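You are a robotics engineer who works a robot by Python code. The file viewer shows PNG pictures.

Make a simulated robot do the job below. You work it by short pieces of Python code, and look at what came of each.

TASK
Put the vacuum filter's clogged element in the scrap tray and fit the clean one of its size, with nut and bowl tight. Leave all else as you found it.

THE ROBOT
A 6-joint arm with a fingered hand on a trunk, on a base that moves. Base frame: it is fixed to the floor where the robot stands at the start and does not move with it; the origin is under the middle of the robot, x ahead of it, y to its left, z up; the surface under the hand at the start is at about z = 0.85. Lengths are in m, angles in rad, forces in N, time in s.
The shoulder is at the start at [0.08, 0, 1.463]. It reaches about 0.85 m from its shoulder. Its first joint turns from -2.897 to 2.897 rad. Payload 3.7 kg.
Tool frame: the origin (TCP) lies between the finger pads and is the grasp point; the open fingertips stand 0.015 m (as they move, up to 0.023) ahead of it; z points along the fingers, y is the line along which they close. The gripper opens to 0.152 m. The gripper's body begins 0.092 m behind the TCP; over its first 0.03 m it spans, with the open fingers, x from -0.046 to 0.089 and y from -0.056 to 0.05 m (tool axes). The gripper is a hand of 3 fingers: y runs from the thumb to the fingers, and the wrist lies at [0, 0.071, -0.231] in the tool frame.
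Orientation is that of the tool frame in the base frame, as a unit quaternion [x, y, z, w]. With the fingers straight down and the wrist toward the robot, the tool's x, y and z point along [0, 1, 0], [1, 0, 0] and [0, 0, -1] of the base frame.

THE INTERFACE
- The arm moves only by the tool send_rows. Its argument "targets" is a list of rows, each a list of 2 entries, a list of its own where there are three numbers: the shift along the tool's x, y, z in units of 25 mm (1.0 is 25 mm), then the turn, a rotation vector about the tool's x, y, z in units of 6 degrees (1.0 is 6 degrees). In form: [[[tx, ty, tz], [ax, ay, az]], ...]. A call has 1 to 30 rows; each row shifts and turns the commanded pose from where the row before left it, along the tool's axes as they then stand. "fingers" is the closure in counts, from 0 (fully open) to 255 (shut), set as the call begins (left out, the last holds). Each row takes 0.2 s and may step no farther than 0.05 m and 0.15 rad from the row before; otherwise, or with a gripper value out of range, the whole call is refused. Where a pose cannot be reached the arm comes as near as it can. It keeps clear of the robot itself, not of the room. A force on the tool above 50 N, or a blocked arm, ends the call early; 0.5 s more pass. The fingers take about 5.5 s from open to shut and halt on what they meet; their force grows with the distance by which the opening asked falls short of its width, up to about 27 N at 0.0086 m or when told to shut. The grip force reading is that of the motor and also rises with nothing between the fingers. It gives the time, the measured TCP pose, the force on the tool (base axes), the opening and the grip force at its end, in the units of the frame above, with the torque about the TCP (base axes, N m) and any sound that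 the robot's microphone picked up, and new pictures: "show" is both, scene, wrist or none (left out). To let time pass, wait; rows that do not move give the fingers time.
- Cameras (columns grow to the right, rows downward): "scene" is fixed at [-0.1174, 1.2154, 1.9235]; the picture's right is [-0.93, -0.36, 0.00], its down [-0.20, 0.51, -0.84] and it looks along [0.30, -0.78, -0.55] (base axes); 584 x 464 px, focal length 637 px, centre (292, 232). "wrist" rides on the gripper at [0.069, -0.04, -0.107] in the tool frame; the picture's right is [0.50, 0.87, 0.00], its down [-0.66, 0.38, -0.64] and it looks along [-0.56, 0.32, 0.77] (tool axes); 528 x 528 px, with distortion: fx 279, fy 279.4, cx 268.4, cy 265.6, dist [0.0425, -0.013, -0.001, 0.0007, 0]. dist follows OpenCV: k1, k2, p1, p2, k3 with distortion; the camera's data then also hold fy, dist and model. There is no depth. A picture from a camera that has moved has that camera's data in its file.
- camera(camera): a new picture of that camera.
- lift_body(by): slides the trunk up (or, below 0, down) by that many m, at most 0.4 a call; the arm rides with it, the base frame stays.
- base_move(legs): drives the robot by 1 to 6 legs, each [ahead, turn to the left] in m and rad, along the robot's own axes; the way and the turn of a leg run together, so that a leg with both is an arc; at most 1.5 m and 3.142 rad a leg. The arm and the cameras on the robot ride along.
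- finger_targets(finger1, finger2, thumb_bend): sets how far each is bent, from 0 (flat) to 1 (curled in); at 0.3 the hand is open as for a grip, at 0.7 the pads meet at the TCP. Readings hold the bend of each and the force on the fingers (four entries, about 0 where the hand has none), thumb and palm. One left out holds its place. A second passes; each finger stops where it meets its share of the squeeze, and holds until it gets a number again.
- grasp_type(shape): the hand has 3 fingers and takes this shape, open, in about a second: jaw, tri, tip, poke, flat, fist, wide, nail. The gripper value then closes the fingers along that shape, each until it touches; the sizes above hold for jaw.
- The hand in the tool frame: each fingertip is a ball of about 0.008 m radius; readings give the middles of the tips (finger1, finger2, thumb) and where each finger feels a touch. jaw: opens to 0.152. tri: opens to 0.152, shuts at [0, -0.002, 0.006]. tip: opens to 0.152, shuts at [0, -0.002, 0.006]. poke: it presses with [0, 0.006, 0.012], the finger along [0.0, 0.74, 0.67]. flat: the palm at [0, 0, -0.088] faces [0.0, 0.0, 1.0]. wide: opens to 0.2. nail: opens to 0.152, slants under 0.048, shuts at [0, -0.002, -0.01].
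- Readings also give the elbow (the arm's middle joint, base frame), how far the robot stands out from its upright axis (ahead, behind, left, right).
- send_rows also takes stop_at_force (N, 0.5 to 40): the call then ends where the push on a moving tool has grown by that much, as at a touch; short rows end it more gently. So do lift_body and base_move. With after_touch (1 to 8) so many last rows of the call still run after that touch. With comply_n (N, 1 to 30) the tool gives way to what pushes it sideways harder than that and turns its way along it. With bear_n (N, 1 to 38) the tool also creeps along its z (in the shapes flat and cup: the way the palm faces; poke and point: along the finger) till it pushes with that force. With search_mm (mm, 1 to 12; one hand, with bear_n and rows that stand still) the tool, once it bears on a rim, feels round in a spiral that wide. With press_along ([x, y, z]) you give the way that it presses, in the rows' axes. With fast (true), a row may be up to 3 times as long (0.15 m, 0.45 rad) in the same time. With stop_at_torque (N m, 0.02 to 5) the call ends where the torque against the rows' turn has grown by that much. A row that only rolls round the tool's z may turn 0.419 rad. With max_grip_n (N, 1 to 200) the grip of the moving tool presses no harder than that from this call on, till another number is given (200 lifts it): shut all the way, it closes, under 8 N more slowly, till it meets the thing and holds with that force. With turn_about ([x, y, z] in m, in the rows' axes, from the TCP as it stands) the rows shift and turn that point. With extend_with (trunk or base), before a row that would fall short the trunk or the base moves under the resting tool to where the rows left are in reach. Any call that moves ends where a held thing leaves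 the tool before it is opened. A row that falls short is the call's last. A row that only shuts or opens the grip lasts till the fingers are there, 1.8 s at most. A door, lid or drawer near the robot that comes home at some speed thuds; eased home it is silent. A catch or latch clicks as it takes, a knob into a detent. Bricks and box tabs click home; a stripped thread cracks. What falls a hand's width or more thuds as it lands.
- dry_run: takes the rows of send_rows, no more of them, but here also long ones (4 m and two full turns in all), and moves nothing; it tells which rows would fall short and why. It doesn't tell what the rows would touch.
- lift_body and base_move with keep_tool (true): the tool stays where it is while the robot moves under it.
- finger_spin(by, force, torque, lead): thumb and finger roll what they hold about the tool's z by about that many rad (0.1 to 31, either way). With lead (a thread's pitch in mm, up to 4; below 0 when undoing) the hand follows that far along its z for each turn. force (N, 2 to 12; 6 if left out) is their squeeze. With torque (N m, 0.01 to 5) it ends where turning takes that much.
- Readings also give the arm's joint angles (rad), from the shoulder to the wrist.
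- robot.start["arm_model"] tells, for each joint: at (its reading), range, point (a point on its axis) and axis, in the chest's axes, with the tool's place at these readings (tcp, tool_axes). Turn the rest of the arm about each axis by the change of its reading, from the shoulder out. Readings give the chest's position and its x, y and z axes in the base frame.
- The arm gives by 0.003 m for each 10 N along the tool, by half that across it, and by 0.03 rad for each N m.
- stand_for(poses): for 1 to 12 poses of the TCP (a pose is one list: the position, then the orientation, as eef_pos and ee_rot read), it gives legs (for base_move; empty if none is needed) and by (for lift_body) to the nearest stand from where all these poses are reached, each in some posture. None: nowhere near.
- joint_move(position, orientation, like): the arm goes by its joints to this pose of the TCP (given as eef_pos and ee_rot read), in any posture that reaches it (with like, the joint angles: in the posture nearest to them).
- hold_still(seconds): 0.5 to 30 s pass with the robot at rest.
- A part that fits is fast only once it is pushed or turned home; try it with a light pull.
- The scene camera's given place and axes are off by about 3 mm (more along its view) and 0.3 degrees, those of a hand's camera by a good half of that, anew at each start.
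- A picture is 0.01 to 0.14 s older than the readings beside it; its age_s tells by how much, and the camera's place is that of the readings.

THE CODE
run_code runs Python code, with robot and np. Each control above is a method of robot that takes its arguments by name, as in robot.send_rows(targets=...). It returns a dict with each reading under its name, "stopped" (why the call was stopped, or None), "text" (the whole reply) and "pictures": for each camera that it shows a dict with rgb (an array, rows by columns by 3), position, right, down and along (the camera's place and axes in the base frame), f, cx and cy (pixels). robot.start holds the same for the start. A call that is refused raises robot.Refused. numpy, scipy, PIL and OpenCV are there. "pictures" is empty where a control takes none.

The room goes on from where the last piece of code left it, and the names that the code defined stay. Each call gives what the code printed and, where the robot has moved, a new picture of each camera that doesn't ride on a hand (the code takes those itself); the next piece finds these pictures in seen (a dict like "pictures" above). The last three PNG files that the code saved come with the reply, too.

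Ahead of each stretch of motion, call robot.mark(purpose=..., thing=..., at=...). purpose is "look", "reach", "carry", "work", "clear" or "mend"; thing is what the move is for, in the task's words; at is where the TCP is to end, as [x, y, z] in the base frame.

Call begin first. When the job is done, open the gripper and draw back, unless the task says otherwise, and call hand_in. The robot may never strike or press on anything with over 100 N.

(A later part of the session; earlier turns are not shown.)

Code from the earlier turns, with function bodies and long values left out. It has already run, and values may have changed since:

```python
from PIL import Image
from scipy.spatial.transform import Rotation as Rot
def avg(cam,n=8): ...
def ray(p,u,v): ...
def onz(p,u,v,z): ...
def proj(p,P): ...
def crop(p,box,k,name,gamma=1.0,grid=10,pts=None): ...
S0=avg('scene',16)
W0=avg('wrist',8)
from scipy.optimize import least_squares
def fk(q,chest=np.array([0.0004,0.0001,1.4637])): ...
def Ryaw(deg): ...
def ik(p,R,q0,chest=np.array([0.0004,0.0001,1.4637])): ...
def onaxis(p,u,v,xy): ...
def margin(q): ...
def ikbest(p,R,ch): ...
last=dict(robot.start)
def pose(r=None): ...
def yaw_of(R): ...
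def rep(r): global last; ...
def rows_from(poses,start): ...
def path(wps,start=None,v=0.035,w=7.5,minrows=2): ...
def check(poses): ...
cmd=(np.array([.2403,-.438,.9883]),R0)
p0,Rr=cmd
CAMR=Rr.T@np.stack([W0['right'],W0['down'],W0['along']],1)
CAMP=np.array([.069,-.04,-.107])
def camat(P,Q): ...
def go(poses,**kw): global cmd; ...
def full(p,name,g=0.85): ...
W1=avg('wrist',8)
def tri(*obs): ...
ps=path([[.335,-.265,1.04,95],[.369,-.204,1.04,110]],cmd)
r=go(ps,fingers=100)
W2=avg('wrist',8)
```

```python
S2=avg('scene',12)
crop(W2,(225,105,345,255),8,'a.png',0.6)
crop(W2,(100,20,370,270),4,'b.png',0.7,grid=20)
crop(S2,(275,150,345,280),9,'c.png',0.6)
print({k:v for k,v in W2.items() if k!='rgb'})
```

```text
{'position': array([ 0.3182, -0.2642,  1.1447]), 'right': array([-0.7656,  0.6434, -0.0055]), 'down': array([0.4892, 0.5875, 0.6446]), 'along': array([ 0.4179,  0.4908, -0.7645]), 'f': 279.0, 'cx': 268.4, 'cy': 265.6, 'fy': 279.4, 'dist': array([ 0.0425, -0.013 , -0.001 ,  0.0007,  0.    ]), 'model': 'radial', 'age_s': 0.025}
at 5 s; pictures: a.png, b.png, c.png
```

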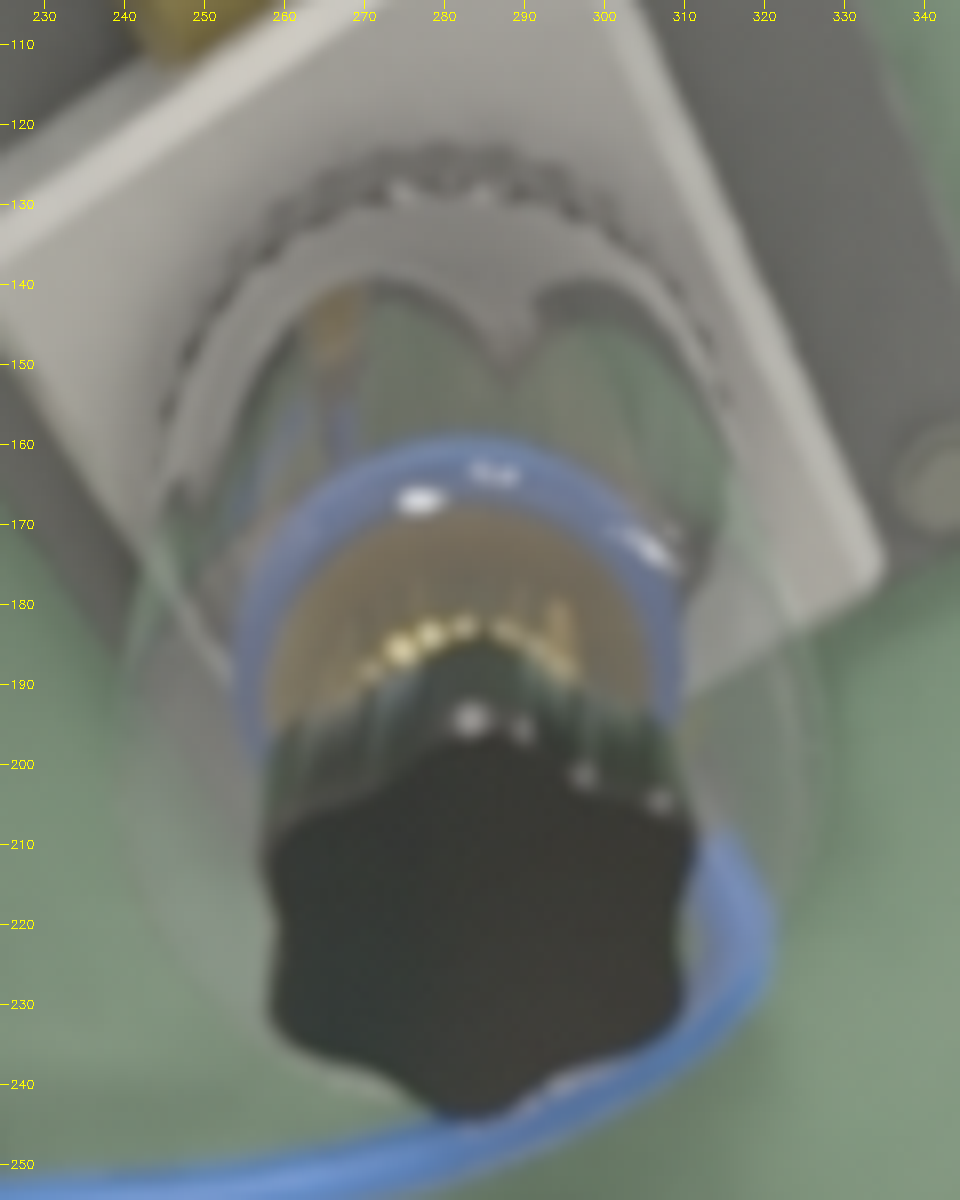

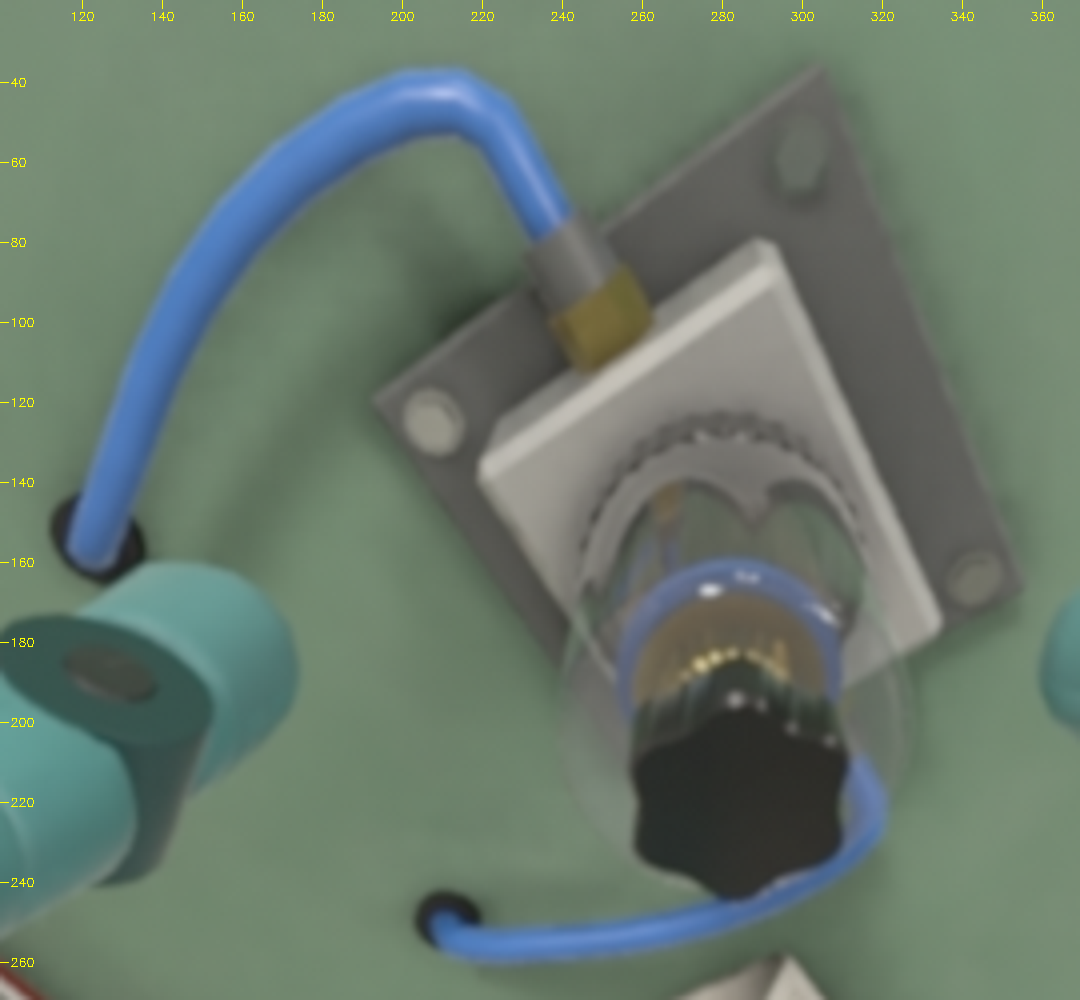

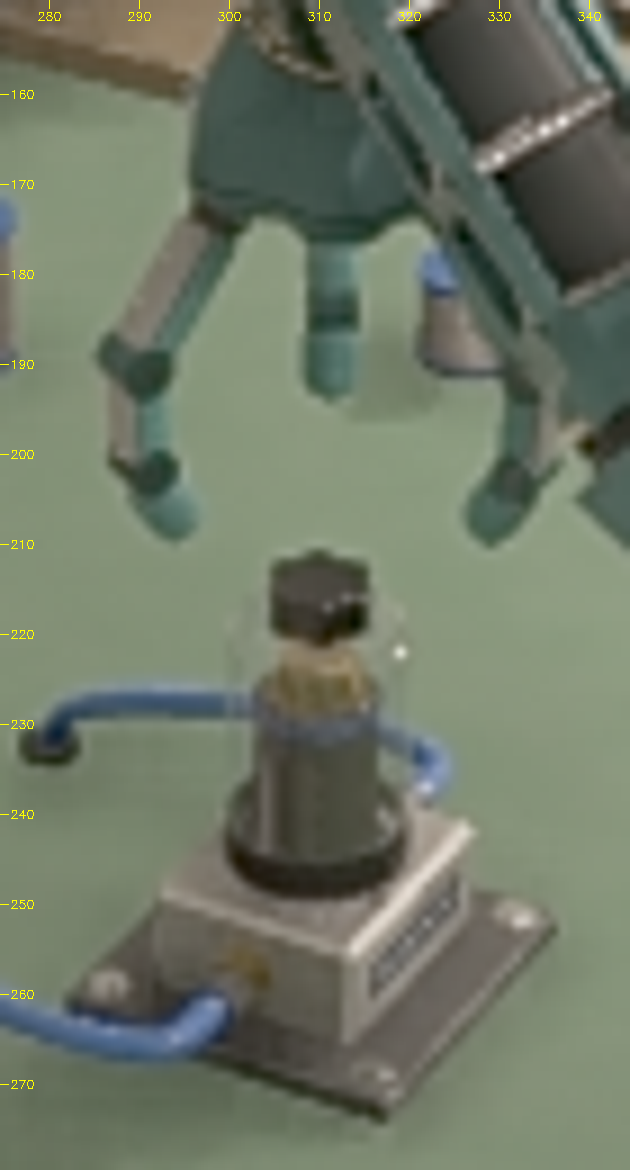

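```python
crop(W1,(310,155,470,335),6,'a.png',0.7)
crop(W1,(280,345,405,430),8,'b.png',0.7)
crop(W2,(55,240,315,340),5,'c.png',0.7)
```

```text
at 5 s; pictures: a.png, b.png, c.png
```

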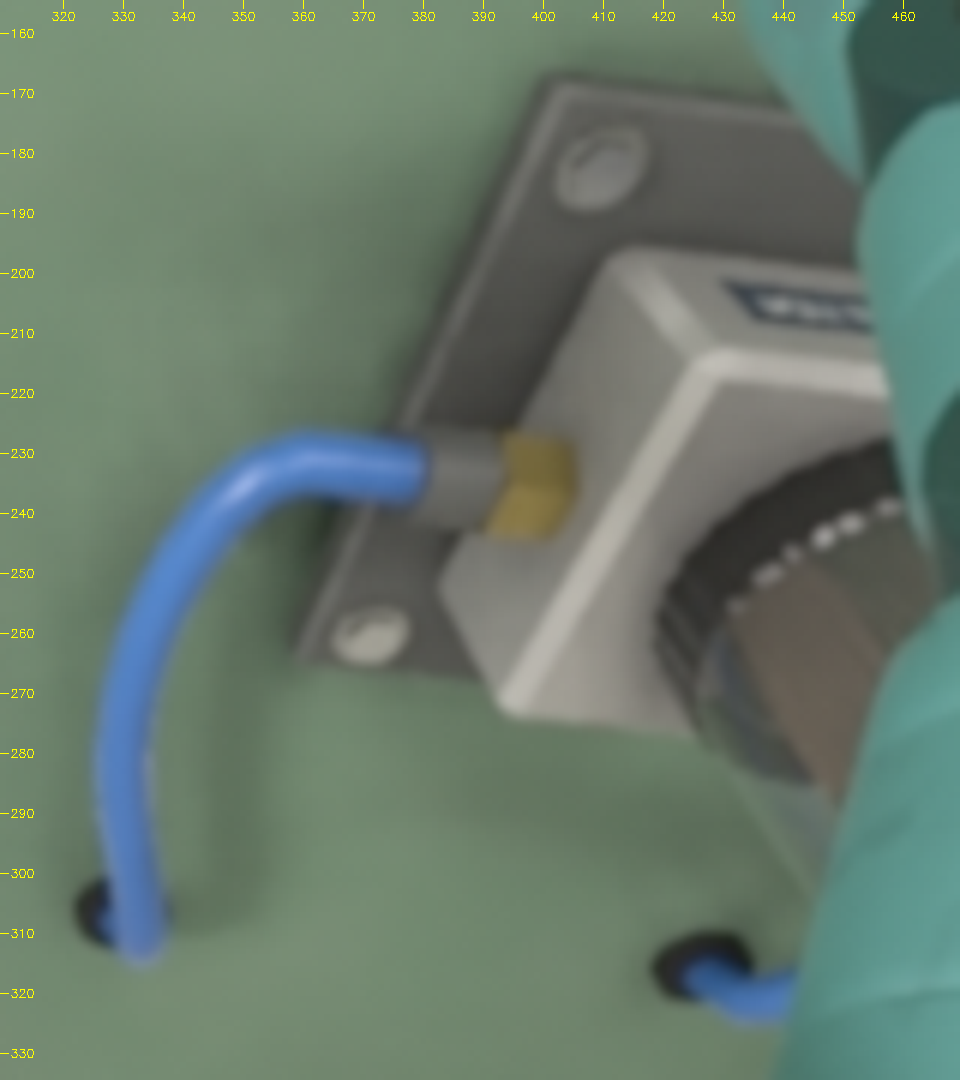

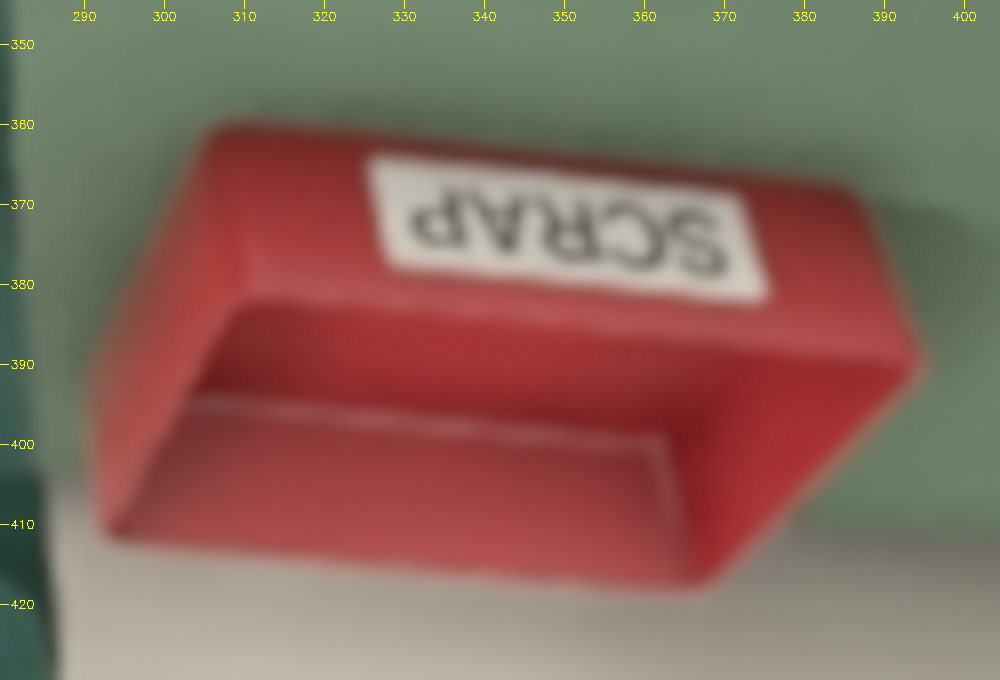

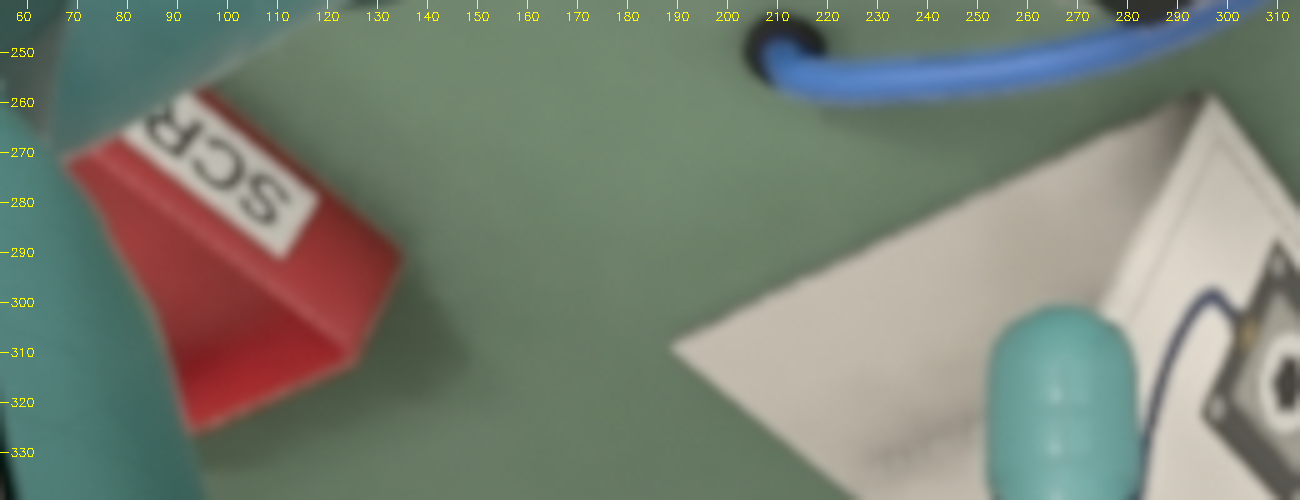

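```python
views=dict(S=S0,W0=W0,W1=W1,W2=W2)
obs=dict(
 tall=[('W1',168,394.3),('S',270.3,173.3)],
 short=[('W0',349,349.2),('S',326.8,179)],
 screwA=[('W1',410,183.5),('W2',299.5,59.5),('S',331.8,251)],
 screwB=[('W1',371.7,261),('W2',207.8,125.8)],
 screwC=[('W2',343,164.3),('S',316.2,268.7)],
 gromA=[('W1',330,307),('W2',123.8,153.5),('S',280,232.3)],
 gromB=[('W1',426.6,315.6),('W2',211.7,249.5)],
 blkA=[('W1',427.5,215),('W2',292.5,87.5),('S',326.5,241.7)],
 blkB=[('W1',394.5,271.5),('W2',221,136.7)],
 blkC=[('W2',333,175),('S',313.5,255.5)],
 knob=[('W2',284.3,221),('S',310,214.2)],
 trayA=[('W1',310,380),('S',242.3,210.3)],
 trayB=[('W1',394.5,389),('W2',125.5,311.5)],
 trayC=[('W1',367.5,418.3),('W2',93,326)],
 lab=[('W1',375.7,382.3),('W2',111.2,291.5)],
 card=[('W2',297,258),('S',269.8,276.8)],
)
def adj(p,e,e2=None):
    c=dict(p);M=np.stack([p['right'],p['down'],p['along']],1)
    if e2 is not None: e=e+e2
    c['position']=np.array(p['position'])+M@e[:3];M=M@Rot.from_rotvec(e[3:]).as_matrix()
    c.update(right=M[:,0],down=M[:,1],along=M[:,2]);return c
P2,Q2=pose(); tips2=np.array(last['fingertips'])@Q2.T+P2
known=[('S',tips2[0],329.2,207.2,.6),('S',tips2[1],293.8,206.8,.6),('S',tips2[2],311.3,191,.6),('W2',tips2[1],267.2,315.5,1.5)]
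print(proj(S0,tips2),proj(W2,tips2))
def BA(verbose=True):
    names=list(obs);wv=[k for k in views if k!='S']
    X0=np.array([tri(*[(views[a],u,v) for a,u,v in obs[n]])[0] for n in names])
    def cams(x):
        C={'S':adj(views['S'],x[:6])}
        for i,k in enumerate(wv): C[k]=adj(views[k],x[6:12],x[12+6*i:18+6*i])
        return C
    m=12+6*len(wv)
    sig=np.r_[[.003,.003,.006],[.005]*3,[.0017,.0017,.003],[.003]*3,np.tile([.0007]*3+[.003]*3,len(wv))]
    def f(x):
        C=cams(x);X=x[m:].reshape(-1,3);r=[x[:m]/sig]
        for n,P in zip(names,X):
            for a,u,v in obs[n]: r.append((proj(C[a],P)[0]-[u,v])/(.4 if a=='S' else .7))
        for a,P,u,v,s in known: r.append((proj(C[a],P)[0]-[u,v])/s)
        return np.concatenate(r)
    s=least_squares(f,np.r_[np.zeros(m),X0.ravel()],x_scale=.003,loss='soft_l1')
    cov=np.linalg.inv(s.jac.T@s.jac);sd=np.sqrt(np.diag(cov))[m:].reshape(-1,3)
    X=dict(zip(names,s.x[m:].reshape(-1,3)))
    if verbose:
        print('cost',s.cost,s.x[:m].reshape(-1,6).round(4))
        for n,e in zip(names,sd): print(n,X[n].round(4),e.round(4))
    return cams(s.x),X,s.x
C,X,xx=BA()
print((X['screwB']+X['screwC'])/2,(X['blkB']+X['blkC'])/2)
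z=X['knob'][2]
for uv in ((285,194.5),(310.5,208.5),(309,232),(283.5,245),(259,233),(258,210),(259.3,221),(309,220)):
    d=onz(C['W2'],*uv,z)-X['knob'];print(np.hypot(*d[:2]).round(4),np.degrees(np.arctan2(d[1],d[0])).round())
```

```text
[[327.10802316 207.53512552]
 [291.98962105 207.09253037]
 [309.58293193 192.33526689]] [[375.42503601 189.81238227]
 [264.64316106 316.1252046 ]
 [154.25125082 189.8359805 ]]
cost 34.10279761096238 [[-0.0011 -0.0007  0.0002 -0.002  -0.0021  0.0019]
 [-0.0008  0.0012  0.0009 -0.0009 -0.0009  0.0002]
 [ 0.      0.0002 -0.0001 -0.0014  0.0003  0.0003]
 [-0.0001  0.0002  0.0003  0.     -0.0007  0.    ]
 [-0.0001 -0.0002 -0.0001  0.0004 -0.0005 -0.0001]]
tall [ 0.6287 -0.5269  0.9096] [0.0028 0.0031 0.0026]
short [ 0.4504 -0.5936  0.8866] [0.003  0.0046 0.0036]
screwA [ 0.3157 -0.2327  0.8615] [0.0011 0.0011 0.0019]
screwB [ 0.4093 -0.2476  0.8611] [0.0016 0.0012 0.0028]
screwC [ 0.3311 -0.1363  0.8617] [0.0012 0.0013 0.0018]
gromA [ 0.4971 -0.284   0.8531] [0.0016 0.0014 0.0021]
gromB [ 0.5198 -0.1444  0.8515] [0.0036 0.0024 0.0043]
blkA [ 0.3299 -0.2261  0.8951] [0.001  0.001  0.0017]
blkB [ 0.3962 -0.2368  0.8948] [0.0014 0.0011 0.0025]
blkC [ 0.3419 -0.1487  0.8954] [0.0011 0.0012 0.0018]
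knob [ 0.3696 -0.1913  0.9994] [0.001  0.0011 0.0015]
trayA [ 0.6315 -0.306   0.8889] [0.0021 0.0019 0.0023]
trayB [ 0.6741 -0.16    0.8824] [0.0081 0.003  0.0053]
trayC [ 0.6772 -0.1877  0.9226] [0.0446 0.0096 0.0274]
lab [ 0.6567 -0.1937  0.8793] [0.007  0.0022 0.0048]
card [ 0.4404 -0.0643  0.8556] [0.0014 0.0015 0.0018]
[ 0.37017756 -0.19195752  0.86140823] [ 0.36909015 -0.19275206  0.89510045]
0.017 -129.0
0.017 169.0
0.0174 113.0
0.0177 50.0
0.0176 -11.0
0.0172 -65.0
0.015 -40.0
0.0147 143.0
at 5 s; pictures: none, as the robot has not moved
```

```python
del obs['trayC']
C,X,xx=BA()
ax=X['knob'][:2]
u=np.array([np.cos(np.radians(-129)),np.sin(np.radians(-129))])
print('knob bottom',onaxis(C['W2'],284.5,184,ax+u*.0173))
for n,uv in dict(knobtop=(310,214.2),knobbot=(310,218),nuttop=(310,222),eltop=(310,227),blocktop=(309.7,245)).items(): print(n,onaxis(C['S'],*uv,ax))
for q in ([1.086, 0.637, 0.0, 1.098, -0.677, -2.005, -1.295],[0.913, 0.3, 0.0, 1.751, -0.651, -1.721, -2.15],last['joint angles']):
    P,Q,_=fk(q);print(P.round(4),Q[:,2].round(4),yaw_of(Q))
print(cmd)
print(robot.dry_run(targets=[[[0,0,0],[0,0,0]]])['text'],tips2.round(4),(np.array(last['fingertips'])@cmd[1].T+cmd[0]).round(4))
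```

```text
cost 5.010733214020451 [[-0.0011 -0.0007  0.0006 -0.002  -0.0021  0.0017]
 [-0.0011  0.0012  0.001  -0.0009 -0.0002  0.0005]
 [ 0.      0.0002 -0.0001 -0.0015  0.0003  0.0003]
 [-0.0001  0.0002  0.0001 -0.0004 -0.0005  0.0009]
 [-0.0001 -0.0002 -0.      0.0009 -0.     -0.0007]]
tall [ 0.6288 -0.5271  0.9095] [0.0028 0.0031 0.0026]
short [ 0.4505 -0.5938  0.8866] [0.003  0.0046 0.0036]
screwA [ 0.3158 -0.2327  0.8617] [0.0011 0.0011 0.0019]
screwB [ 0.4092 -0.2476  0.8614] [0.0016 0.0012 0.0028]
screwC [ 0.331  -0.1364  0.8619] [0.0012 0.0013 0.0018]
gromA [ 0.497  -0.2838  0.8533] [0.0016 0.0013 0.0021]
gromB [ 0.519  -0.1449  0.8526] [0.0036 0.0024 0.0042]
blkA [ 0.33   -0.2261  0.8953] [0.001  0.001  0.0017]
blkB [ 0.3962 -0.2369  0.8951] [0.0014 0.0011 0.0024]
blkC [ 0.3419 -0.1488  0.8955] [0.0011 0.0012 0.0018]
knob [ 0.3696 -0.1914  0.9995] [0.001  0.001  0.0015]
trayA [ 0.6315 -0.306   0.8891] [0.0021 0.0019 0.0023]
trayB [ 0.6725 -0.1604  0.8834] [0.0079 0.0029 0.0052]
lab [ 0.6556 -0.1939  0.8801] [0.007  0.0022 0.0049]
card [ 0.4402 -0.0644  0.8557] [0.0014 0.0015 0.0018]
knob bottom [ 0.35851296 -0.20465878  0.98654499]
knobtop [ 0.36968723 -0.19134393  0.99943669]
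knobbot [ 0.36953686 -0.19139587  0.98711084]
nuttop [ 0.36937729 -0.19145094  0.97403254]
eltop [ 0.36917597 -0.19152036  0.95753307]
blocktop [ 0.36923724 -0.19149924  0.89668397]
[ 0.2406 -0.4377  0.9878] [ 5.e-04  4.e-04 -1.e+00] 0.015843761302535855
[ 0.2777 -0.3627  1.0072] [ 2.0e-04  1.1e-03 -1.0e+00] 58.76582880237008
[ 0.3702 -0.2032  1.0395] [ 0.0031 -0.0034 -1.    ] 110.00317375825506
(array([ 0.369, -0.204,  1.04 ]), array([[-0.93969262, -0.34202014,  0.        ],
       [-0.34202014,  0.93969262,  0.        ],
       [ 0.        ,  0.        , -1.        ]]))
every row is in reach
fingertips at the last pose, as now bent (base frame): [[0.316, -0.195, 1.033], [0.404, -0.163, 1.033], [0.388, -0.255, 1.033]] [[ 0.3177 -0.1956  1.033 ]
 [ 0.4068 -0.1633  1.0335]
 [ 0.3892 -0.2556  1.0335]] [[ 0.3156 -0.1949  1.034 ]
 [ 0.4047 -0.1625  1.0342]
 [ 0.3871 -0.2549  1.034 ]]
at 5 s; pictures: scene
```

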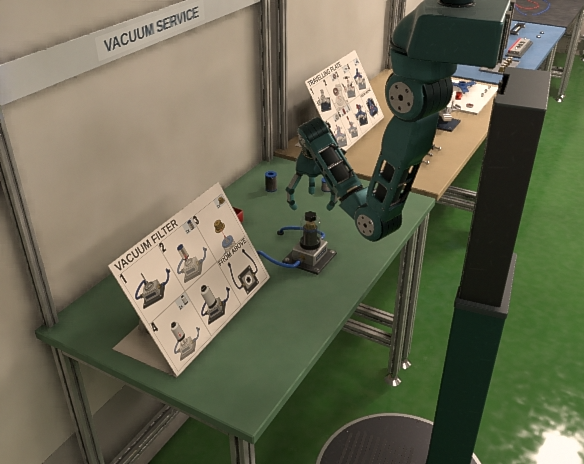

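```python
AXIS=np.array([.3696,-.1916])
def cnt(w): return int(round(255*(1-w/.1518)))
robot.mark(purpose='reach',thing='bowl of the vacuum filter',at=[.369,-.1916,1.0])
r=go(path([[.369,-.194,1.022,90],[.369,-.1916,1.0,80]],cmd,v=.008,w=5),fingers=cnt(.048))
W3=avg('wrist',6); full(W3,'a.png',.7)
def cal(p): return adj(p,xx[6:12])
P,Q=pose()
crop(W3,(190,190,345,345),6,'b.png',.6,pts=proj(cal(W3),[[*AXIS,.9995],[P[0],P[1],.9995]]))
```

```text
t 7.7 stop: None p [ 0.3691 -0.192   1.0023] yaw 80.0 z [-0.    -0.002 -1.   ] F [-1.1, -0.4, 6.0] T [0.11, 0.18, 0.0] w 0.0468 gf 0.1
  ff [5.9, 0.1, 0.0, 0.0, 0.0, 0.0] tips [[0.0274, 0.0165, 0.0045], [-0.0262, 0.0163, 0.0063], [0.0002, -0.0317, 0.0065]] q [0.386, 0.138, 0.0, 1.96, -0.71, -1.841, -2.072] chest [-0.0016, 0.0008, 1.4637]
   {'touch': [[0.0258, 0.015, 0.0147], None, None], "joints allow a turn about the tool's z of": [0.175, -1.047]}
at 8 s; pictures: scene, a.png, b.png
```

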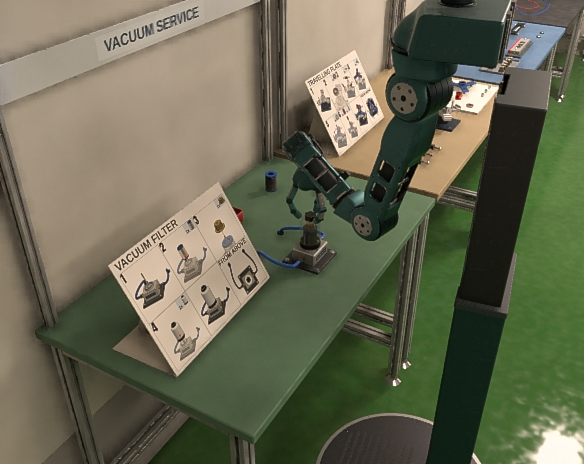

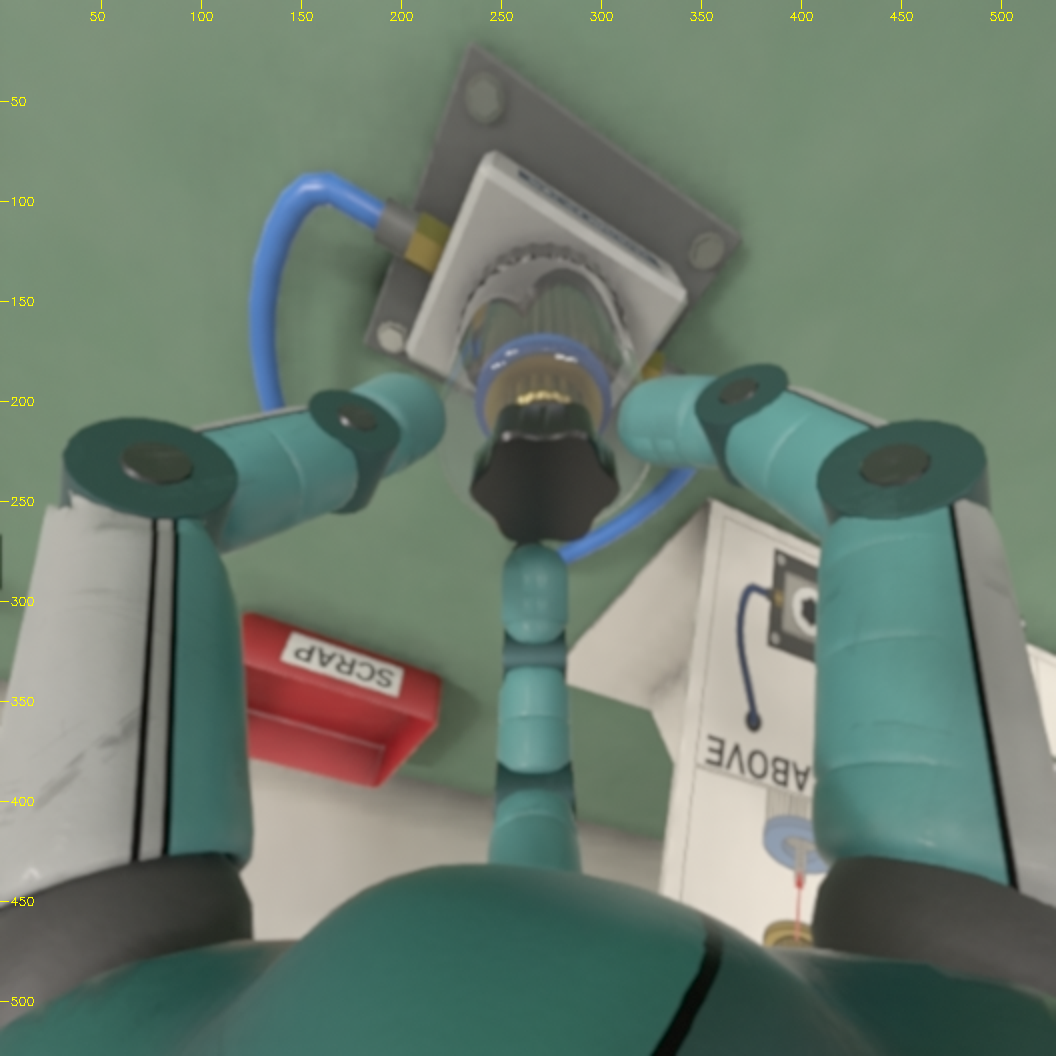

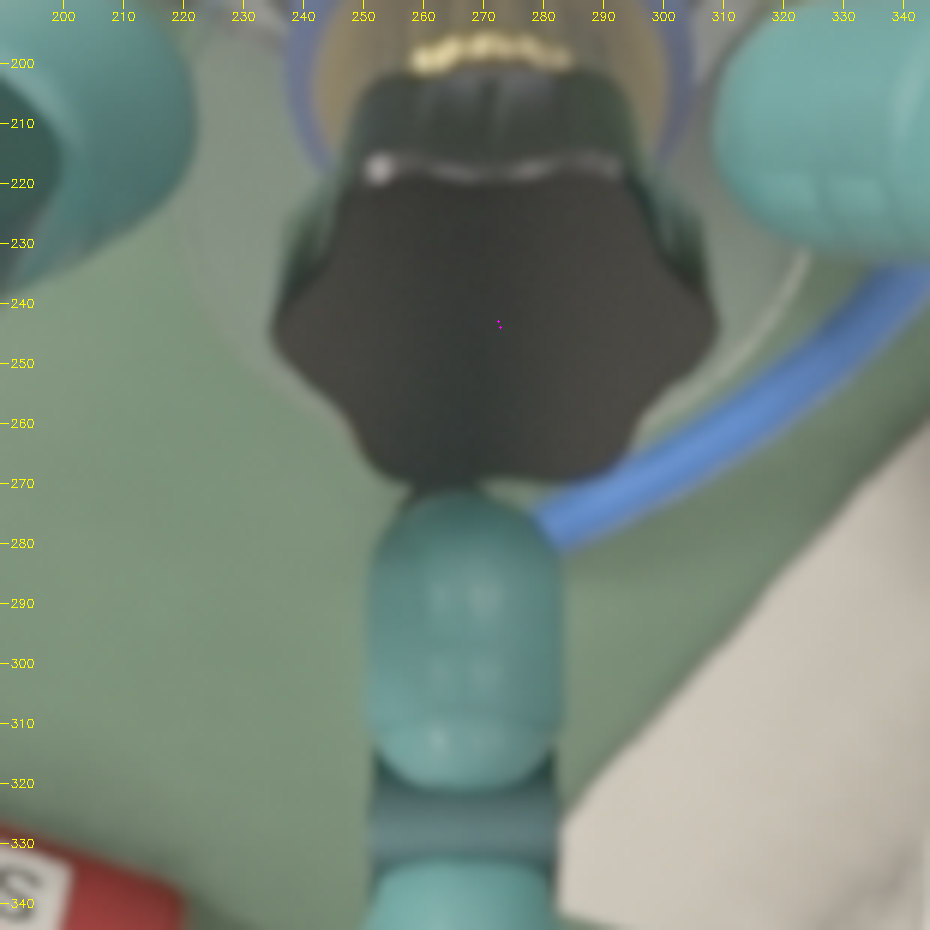

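```python
for W,(P,Q) in ((W2,(P2,Q2)),(W3,pose())): print(Q.T@(W['position']-P), (Q.T@W['along']).round(4),(Q.T@W['right']).round(4))
tg=(np.array([.3682,-.1894,1.003]),Ryaw(80))
r=go([tg]*4,fingers=255,max_grip_n=10)
print(r['text'])
W4=avg('wrist',6); crop(W4,(170,150,365,345),5,'b.png',.6)
```

```text
[ 0.0696667  -0.03840118 -0.10545008] [-0.5576  0.3226  0.7648] [ 5.005e-01  8.658e-01 -1.000e-04]
[ 0.06907218 -0.04090814 -0.10693071] [-0.559   0.3229  0.7637] [5.005e-01 8.657e-01 3.000e-04]
t 9.0 stop: None p [ 0.3686 -0.191   1.002 ] yaw 80.0 z [-0.    -0.002 -1.   ] F [-1.6, -1.3, 1.0] T [-0.03, 0.03, 0.01] w 0.0308 gf 7.0
  ff [4.1, 2.6, 0.1, 0.0, 6.1, 0.0] tips [[0.0212, 0.0119, 0.0062], [-0.0213, 0.0121, 0.0046], [0.0, -0.0221, 0.006]] q [0.38, 0.134, 0.0, 1.972, -0.714, -1.848, -2.073] chest [-0.0002, -0.0005, 1.4622]
   {'mean force': [-0.23, -0.6, 0.88], 'touch': [[0.0162, 0.0101, 0.0061], [-0.0151, 0.0097, 0.0048], [0.0003, -0.017, 0.0072]], "joints allow a turn about the tool's z of": [0.175, -1.047]}
time: 9.0
eef_pos: [0.3686, -0.191, 1.002]
ee_rot: [0.087, 0.996, -0.001, 0.0]
contact_force: [-1.6, -1.3, 1.0]
mean force: [-0.23, -0.6, 0.88]
ft_torque: [-0.03, 0.03, 0.01]
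gripper_width: 0.0308
grasp_force: 7.0
shape: tip
bend: [0.62, 0.62, 0.63]
finger forces: [4.1, 2.6, 0.1, 0.0, 6.1, 0.0]
fingertips: [[0.0212, 0.0119, 0.0062], [-0.0213, 0.0121, 0.0046], [0.0, -0.0221, 0.006]]
touch: [[0.0162, 0.0101, 0.0061], [-0.0151, 0.0097, 0.0048], [0.0003, -0.017, 0.0072]]
joint angles: [0.38, 0.134, 0.0, 1.972, -0.714, -1.848, -2.073]
elbow: [0.1535, -0.0301, 1.1307]
joints allow a turn about the tool's z of: [0.175, -1.047]
trunk travel left (down, up): [-0.823, 0.017]
robot x, y, heading: [-0.0029, 0.0009, 0.003]
stands out: [0.435, 0.268, 0.304, 0.304]
chest position: [-0.0002, -0.0005, 1.4622]
chest axes: [[1.0, -0.0001, 0.0002], [0.0001, 1.0, 0.0004], [-0.0002, -0.0004, 1.0]]
at 9 s; pictures: scene, b.png
```

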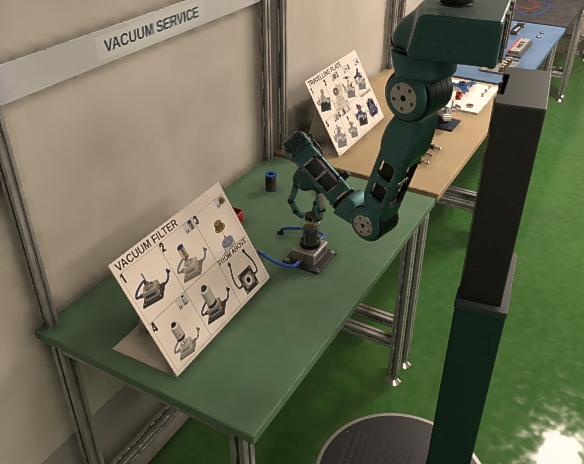

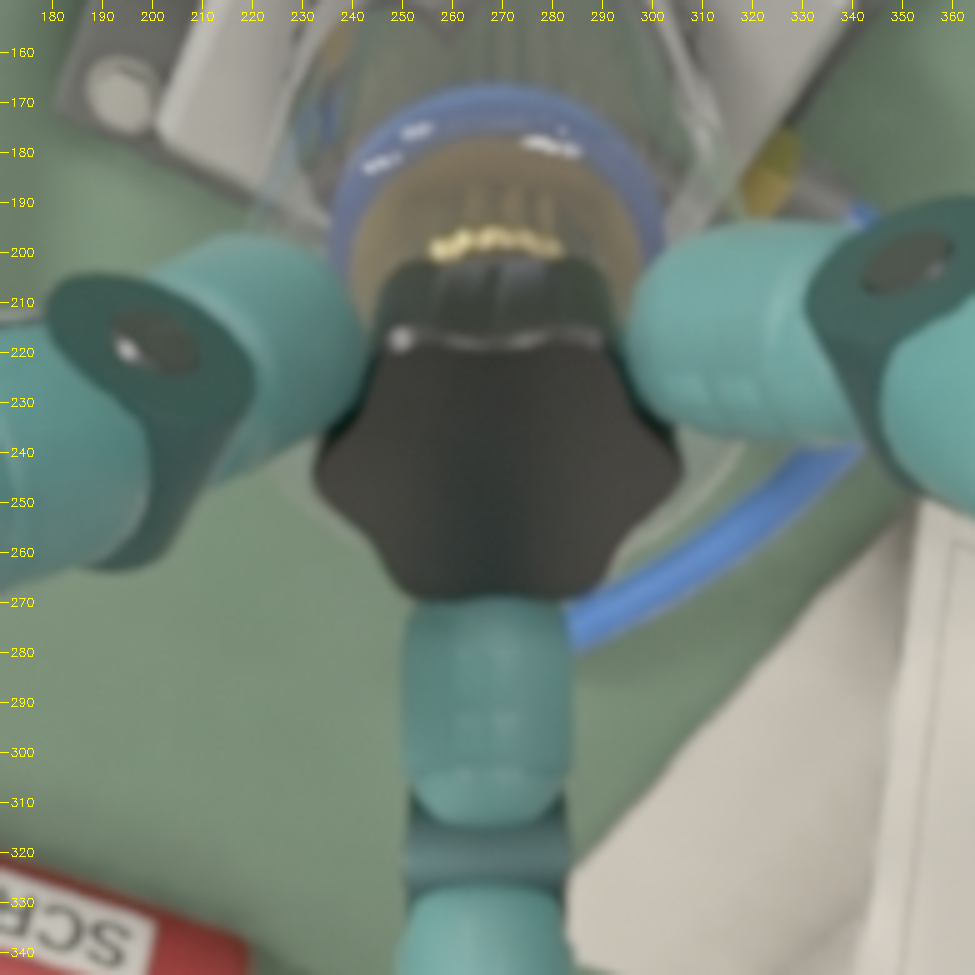

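```python
CAMP=np.array([.0693,-.04,-.107])
_r=np.array([.5,.866025,0]);_a=np.array([-.866025*np.sin(np.radians(40.1)),.5*np.sin(np.radians(40.1)),np.cos(np.radians(40.1))])
CAMR=np.stack([_r,np.cross(_a,_r),_a],1)
def tcp_cam(W):
    Q=np.stack([W['right'],W['down'],W['along']],1)@CAMR.T
    return np.array(W['position'])-Q@CAMP,Q
for W in (W0,W1,W2,W3,W4):
    P,Q=tcp_cam(W);print(P.round(4),Q[:,2].round(4),yaw_of(Q))
robot.mark(purpose='work',thing='bowl of the vacuum filter',at=[.3685,-.1895,1.008])
r=robot.finger_spin(by=-20,force=10,torque=1.0,lead=-2);rep(r);print(r['text'])
W5=avg('wrist',6); full(W5,'a.png',.7)
```

```text
[ 0.2414 -0.4384  0.9876] [-9.e-04  3.e-03 -1.e+00] 0.0049775230361017156
[ 0.2785 -0.3637  1.0069] [ 4.e-04  2.e-04 -1.e+00] 58.88229871546126
[ 0.3702 -0.2033  1.0378] [ 0.0046 -0.003  -1.    ] 109.95802611859693
[ 0.3694 -0.1928  1.0024] [ 0.0017 -0.0016 -1.    ] 80.04681545977321
[ 0.3688 -0.1922  1.0028] [ 0.0013 -0.0027 -1.    ] 80.0651279644897
t 70.5 stop: None p [ 0.3687 -0.1891  1.0033] yaw 120.0 z [-0.014  0.007 -1.   ] F [0.3, 0.0, 0.4] T [-0.03, 0.04, 0.0] w 0.0388 gf 0.0
  ff [0.1, 0.4, 0.0, 0.1, 0.0, 0.0] tips [[0.025, 0.014, 0.0074], [-0.0239, 0.0138, 0.0058], [-0.0003, -0.0271, 0.0058]] q [0.469, 0.04, 0.0, 2.1, -0.36, -1.545, -2.67] chest [0.0001, 0.0, 1.4622]
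   {'mean force': [0.21, -0.13, 0.22], 'fingers rolled': -4.887, 'strokes': 9}
time: 70.5
eef_pos: [0.3687, -0.1891, 1.0033]
ee_rot: [-0.259, 0.966, 0.005, -0.006]
contact_force: [0.3, 0.0, 0.4]
mean force: [0.21, -0.13, 0.22]
ft_torque: [-0.03, 0.04, 0.0]
gripper_width: 0.0388
grasp_force: 0.0
shape: tip
bend: [0.59, 0.6, 0.6]
finger forces: [0.1, 0.4, 0.0, 0.1, 0.0, 0.0]
fingertips: [[0.025, 0.014, 0.0074], [-0.0239, 0.0138, 0.0058], [-0.0003, -0.0271, 0.0058]]
joint angles: [0.469, 0.04, 0.0, 2.1, -0.36, -1.545, -2.67]
elbow: [0.1233, -0.0247, 1.1213]
trunk travel left (down, up): [-0.823, 0.017]
robot x, y, heading: [-0.0029, 0.0009, 0.003]
stands out: [0.421, 0.268, 0.304, 0.304]
chest position: [0.0001, 0.0, 1.4622]
chest axes: [[1.0, 0.0, 0.0], [0.0, 1.0, 0.0], [0.0, 0.0, 1.0]]
fingers rolled: -4.887
strokes: 9
at 70 s; pictures: scene, a.png
```

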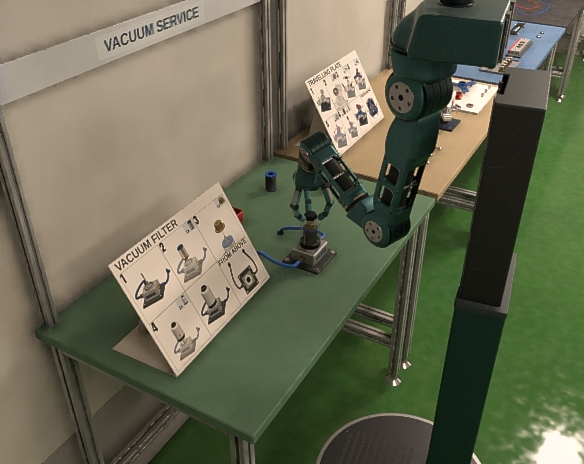

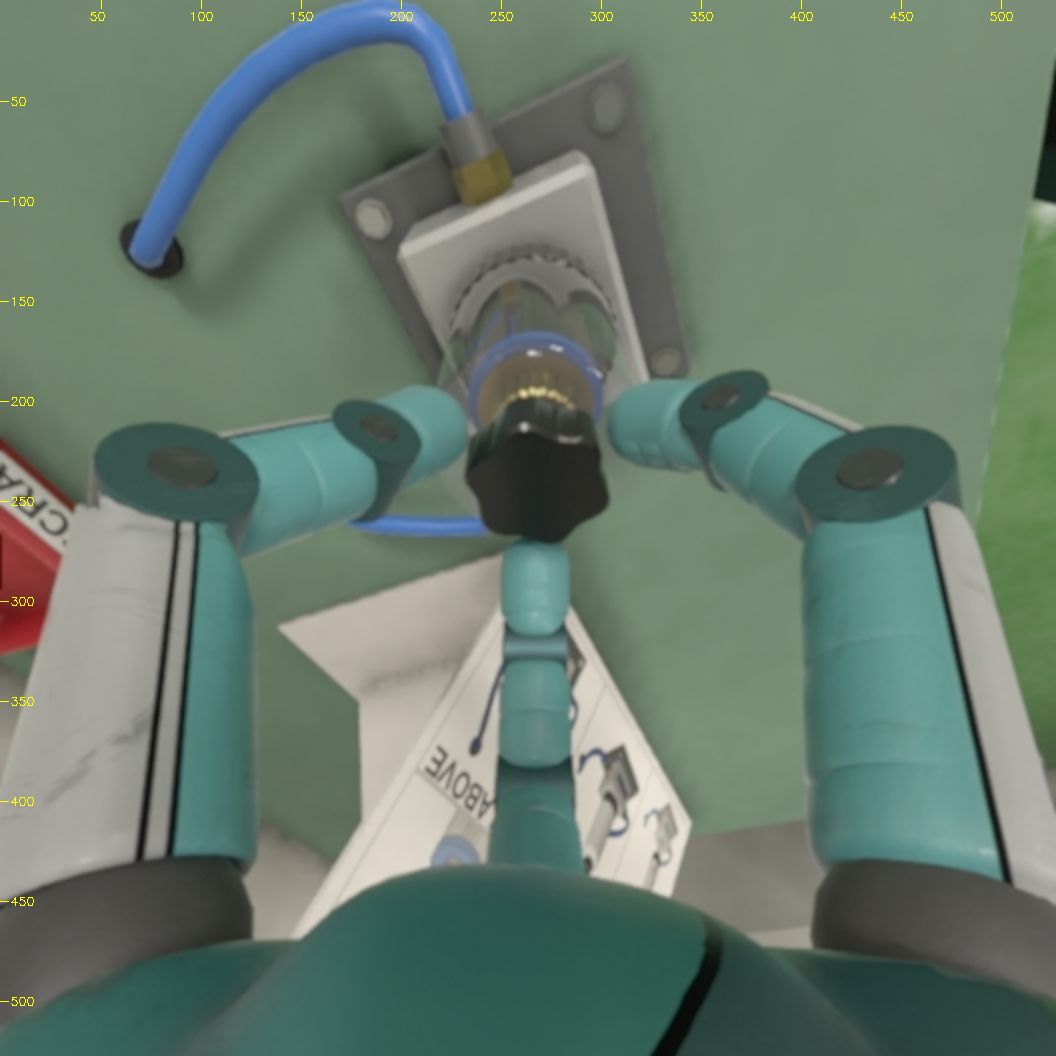

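```python
S5=avg('scene',12)
def side(ps,box,k,name,g=.6):
    ims=[]
    for p in ps: crop(p,box,k,'/tmp/_t.jpg',g); ims.append(np.array(Image.open('/tmp/_t.jpg')))
    Image.fromarray(np.hstack(ims)).save(name)
side([S2,S5],(288,195,333,260),14,'a.png')
crop(W5,(205,105,335,285),6,'b.png',.6)
def getcmd():
    t=robot.dry_run(targets=[[[0,0,0],[0,0,0]]])['text'];return t
print(getcmd())
P,Q=pose();print((np.array(last['fingertips'])@Q.T+P).round(4))
```

```text
every row is in reach
fingertips at the last pose, as now bent (base frame): [[0.341, -0.191, 0.997], [0.383, -0.166, 0.997], [0.383, -0.214, 0.997]]
[[ 0.3399 -0.1894  0.9963]
 [ 0.3824 -0.1652  0.9975]
 [ 0.3824 -0.2124  0.9972]]
at 70 s; pictures: scene, a.png, b.png
```

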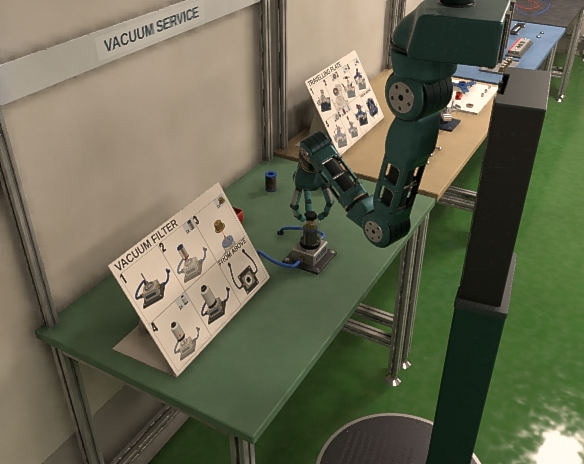

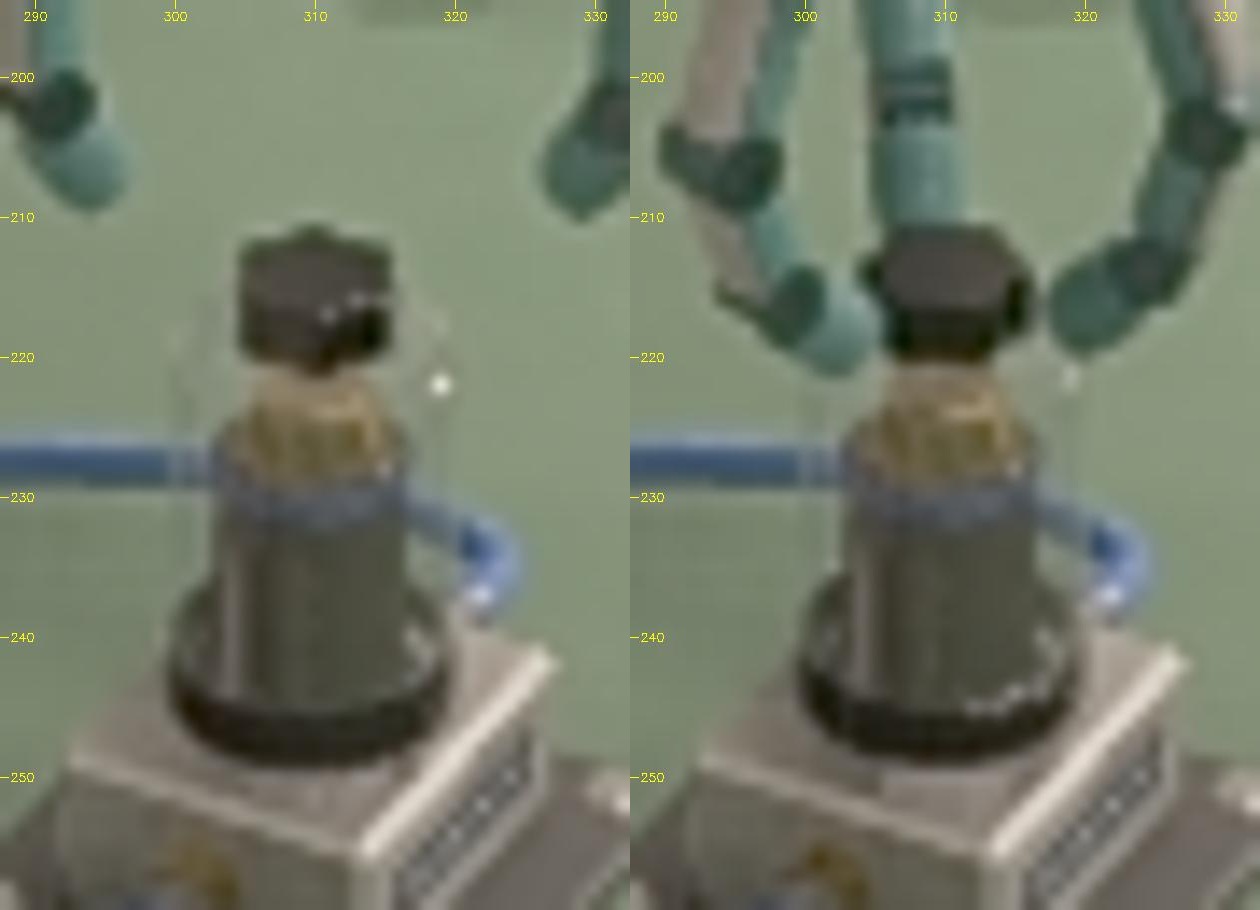

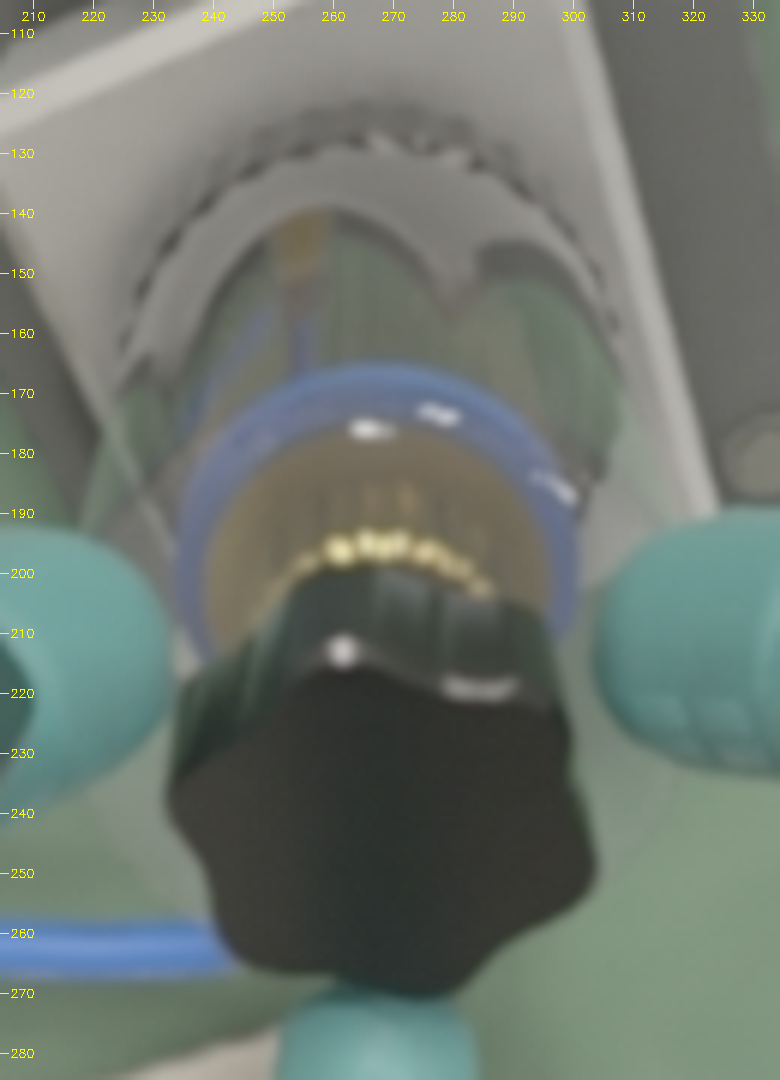

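```python
r=robot.finger_spin(by=-20,force=8,lead=-2);rep(r);print(r['text'])
W6=avg('wrist',6); full(W6,'a.png',.7)
S6=avg('scene',12);side([S2,S6],(288,195,333,260),14,'b.png')
```

```text
t 72.0 stop: the arm has no room for the strokes p [ 0.3685 -0.1888  1.0032] yaw 119.9 z [-0.016  0.006 -1.   ] F [-0.3, -0.3, -0.6] T [-0.02, -0.01, -0.01] w 0.0306 gf 5.8
  ff [5.3, 4.5, 0.1, 0.0, 4.3, 0.0] tips [[0.02, 0.0117, 0.0056], [-0.0199, 0.0122, 0.0063], [0.0006, -0.0226, 0.0054]] q [0.469, 0.04, 0.0, 2.1, -0.36, -1.545, -2.67] chest [-0.0004, 0.0005, 1.4623]
   {'mean force': [0.03, 0.43, 0.69], 'touch': [[0.0155, 0.0093, 0.0058], [-0.0149, 0.0083, 0.0066], [-0.0008, -0.0161, 0.0062]], 'fingers rolled': 0.0, 'strokes': 0}
time: 72.0
eef_pos: [0.3685, -0.1888, 1.0032]
ee_rot: [-0.258, 0.966, 0.005, -0.007]
contact_force: [-0.3, -0.3, -0.6]
mean force: [0.03, 0.43, 0.69]
ft_torque: [-0.02, -0.01, -0.01]
gripper_width: 0.0306
grasp_force: 5.8
shape: tip
bend: [0.62, 0.62, 0.62]
finger forces: [5.3, 4.5, 0.1, 0.0, 4.3, 0.0]
fingertips: [[0.02, 0.0117, 0.0056], [-0.0199, 0.0122, 0.0063], [0.0006, -0.0226, 0.0054]]
touch: [[0.0155, 0.0093, 0.0058], [-0.0149, 0.0083, 0.0066], [-0.0008, -0.0161, 0.0062]]
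joint angles: [0.469, 0.04, 0.0, 2.1, -0.36, -1.545, -2.67]
elbow: [0.1233, -0.0247, 1.1213]
trunk travel left (down, up): [-0.823, 0.017]
robot x, y, heading: [-0.0029, 0.0009, 0.003]
stands out: [0.421, 0.268, 0.304, 0.304]
chest position: [-0.0004, 0.0005, 1.4623]
chest axes: [[1.0, 0.0, 0.0001], [0.0, 1.0, -0.0001], [-0.0001, 0.0001, 1.0]]
fingers rolled: 0.0
strokes: 0
stopped: the arm has no room for the strokes
at 72 s; pictures: scene, a.png, b.png
```

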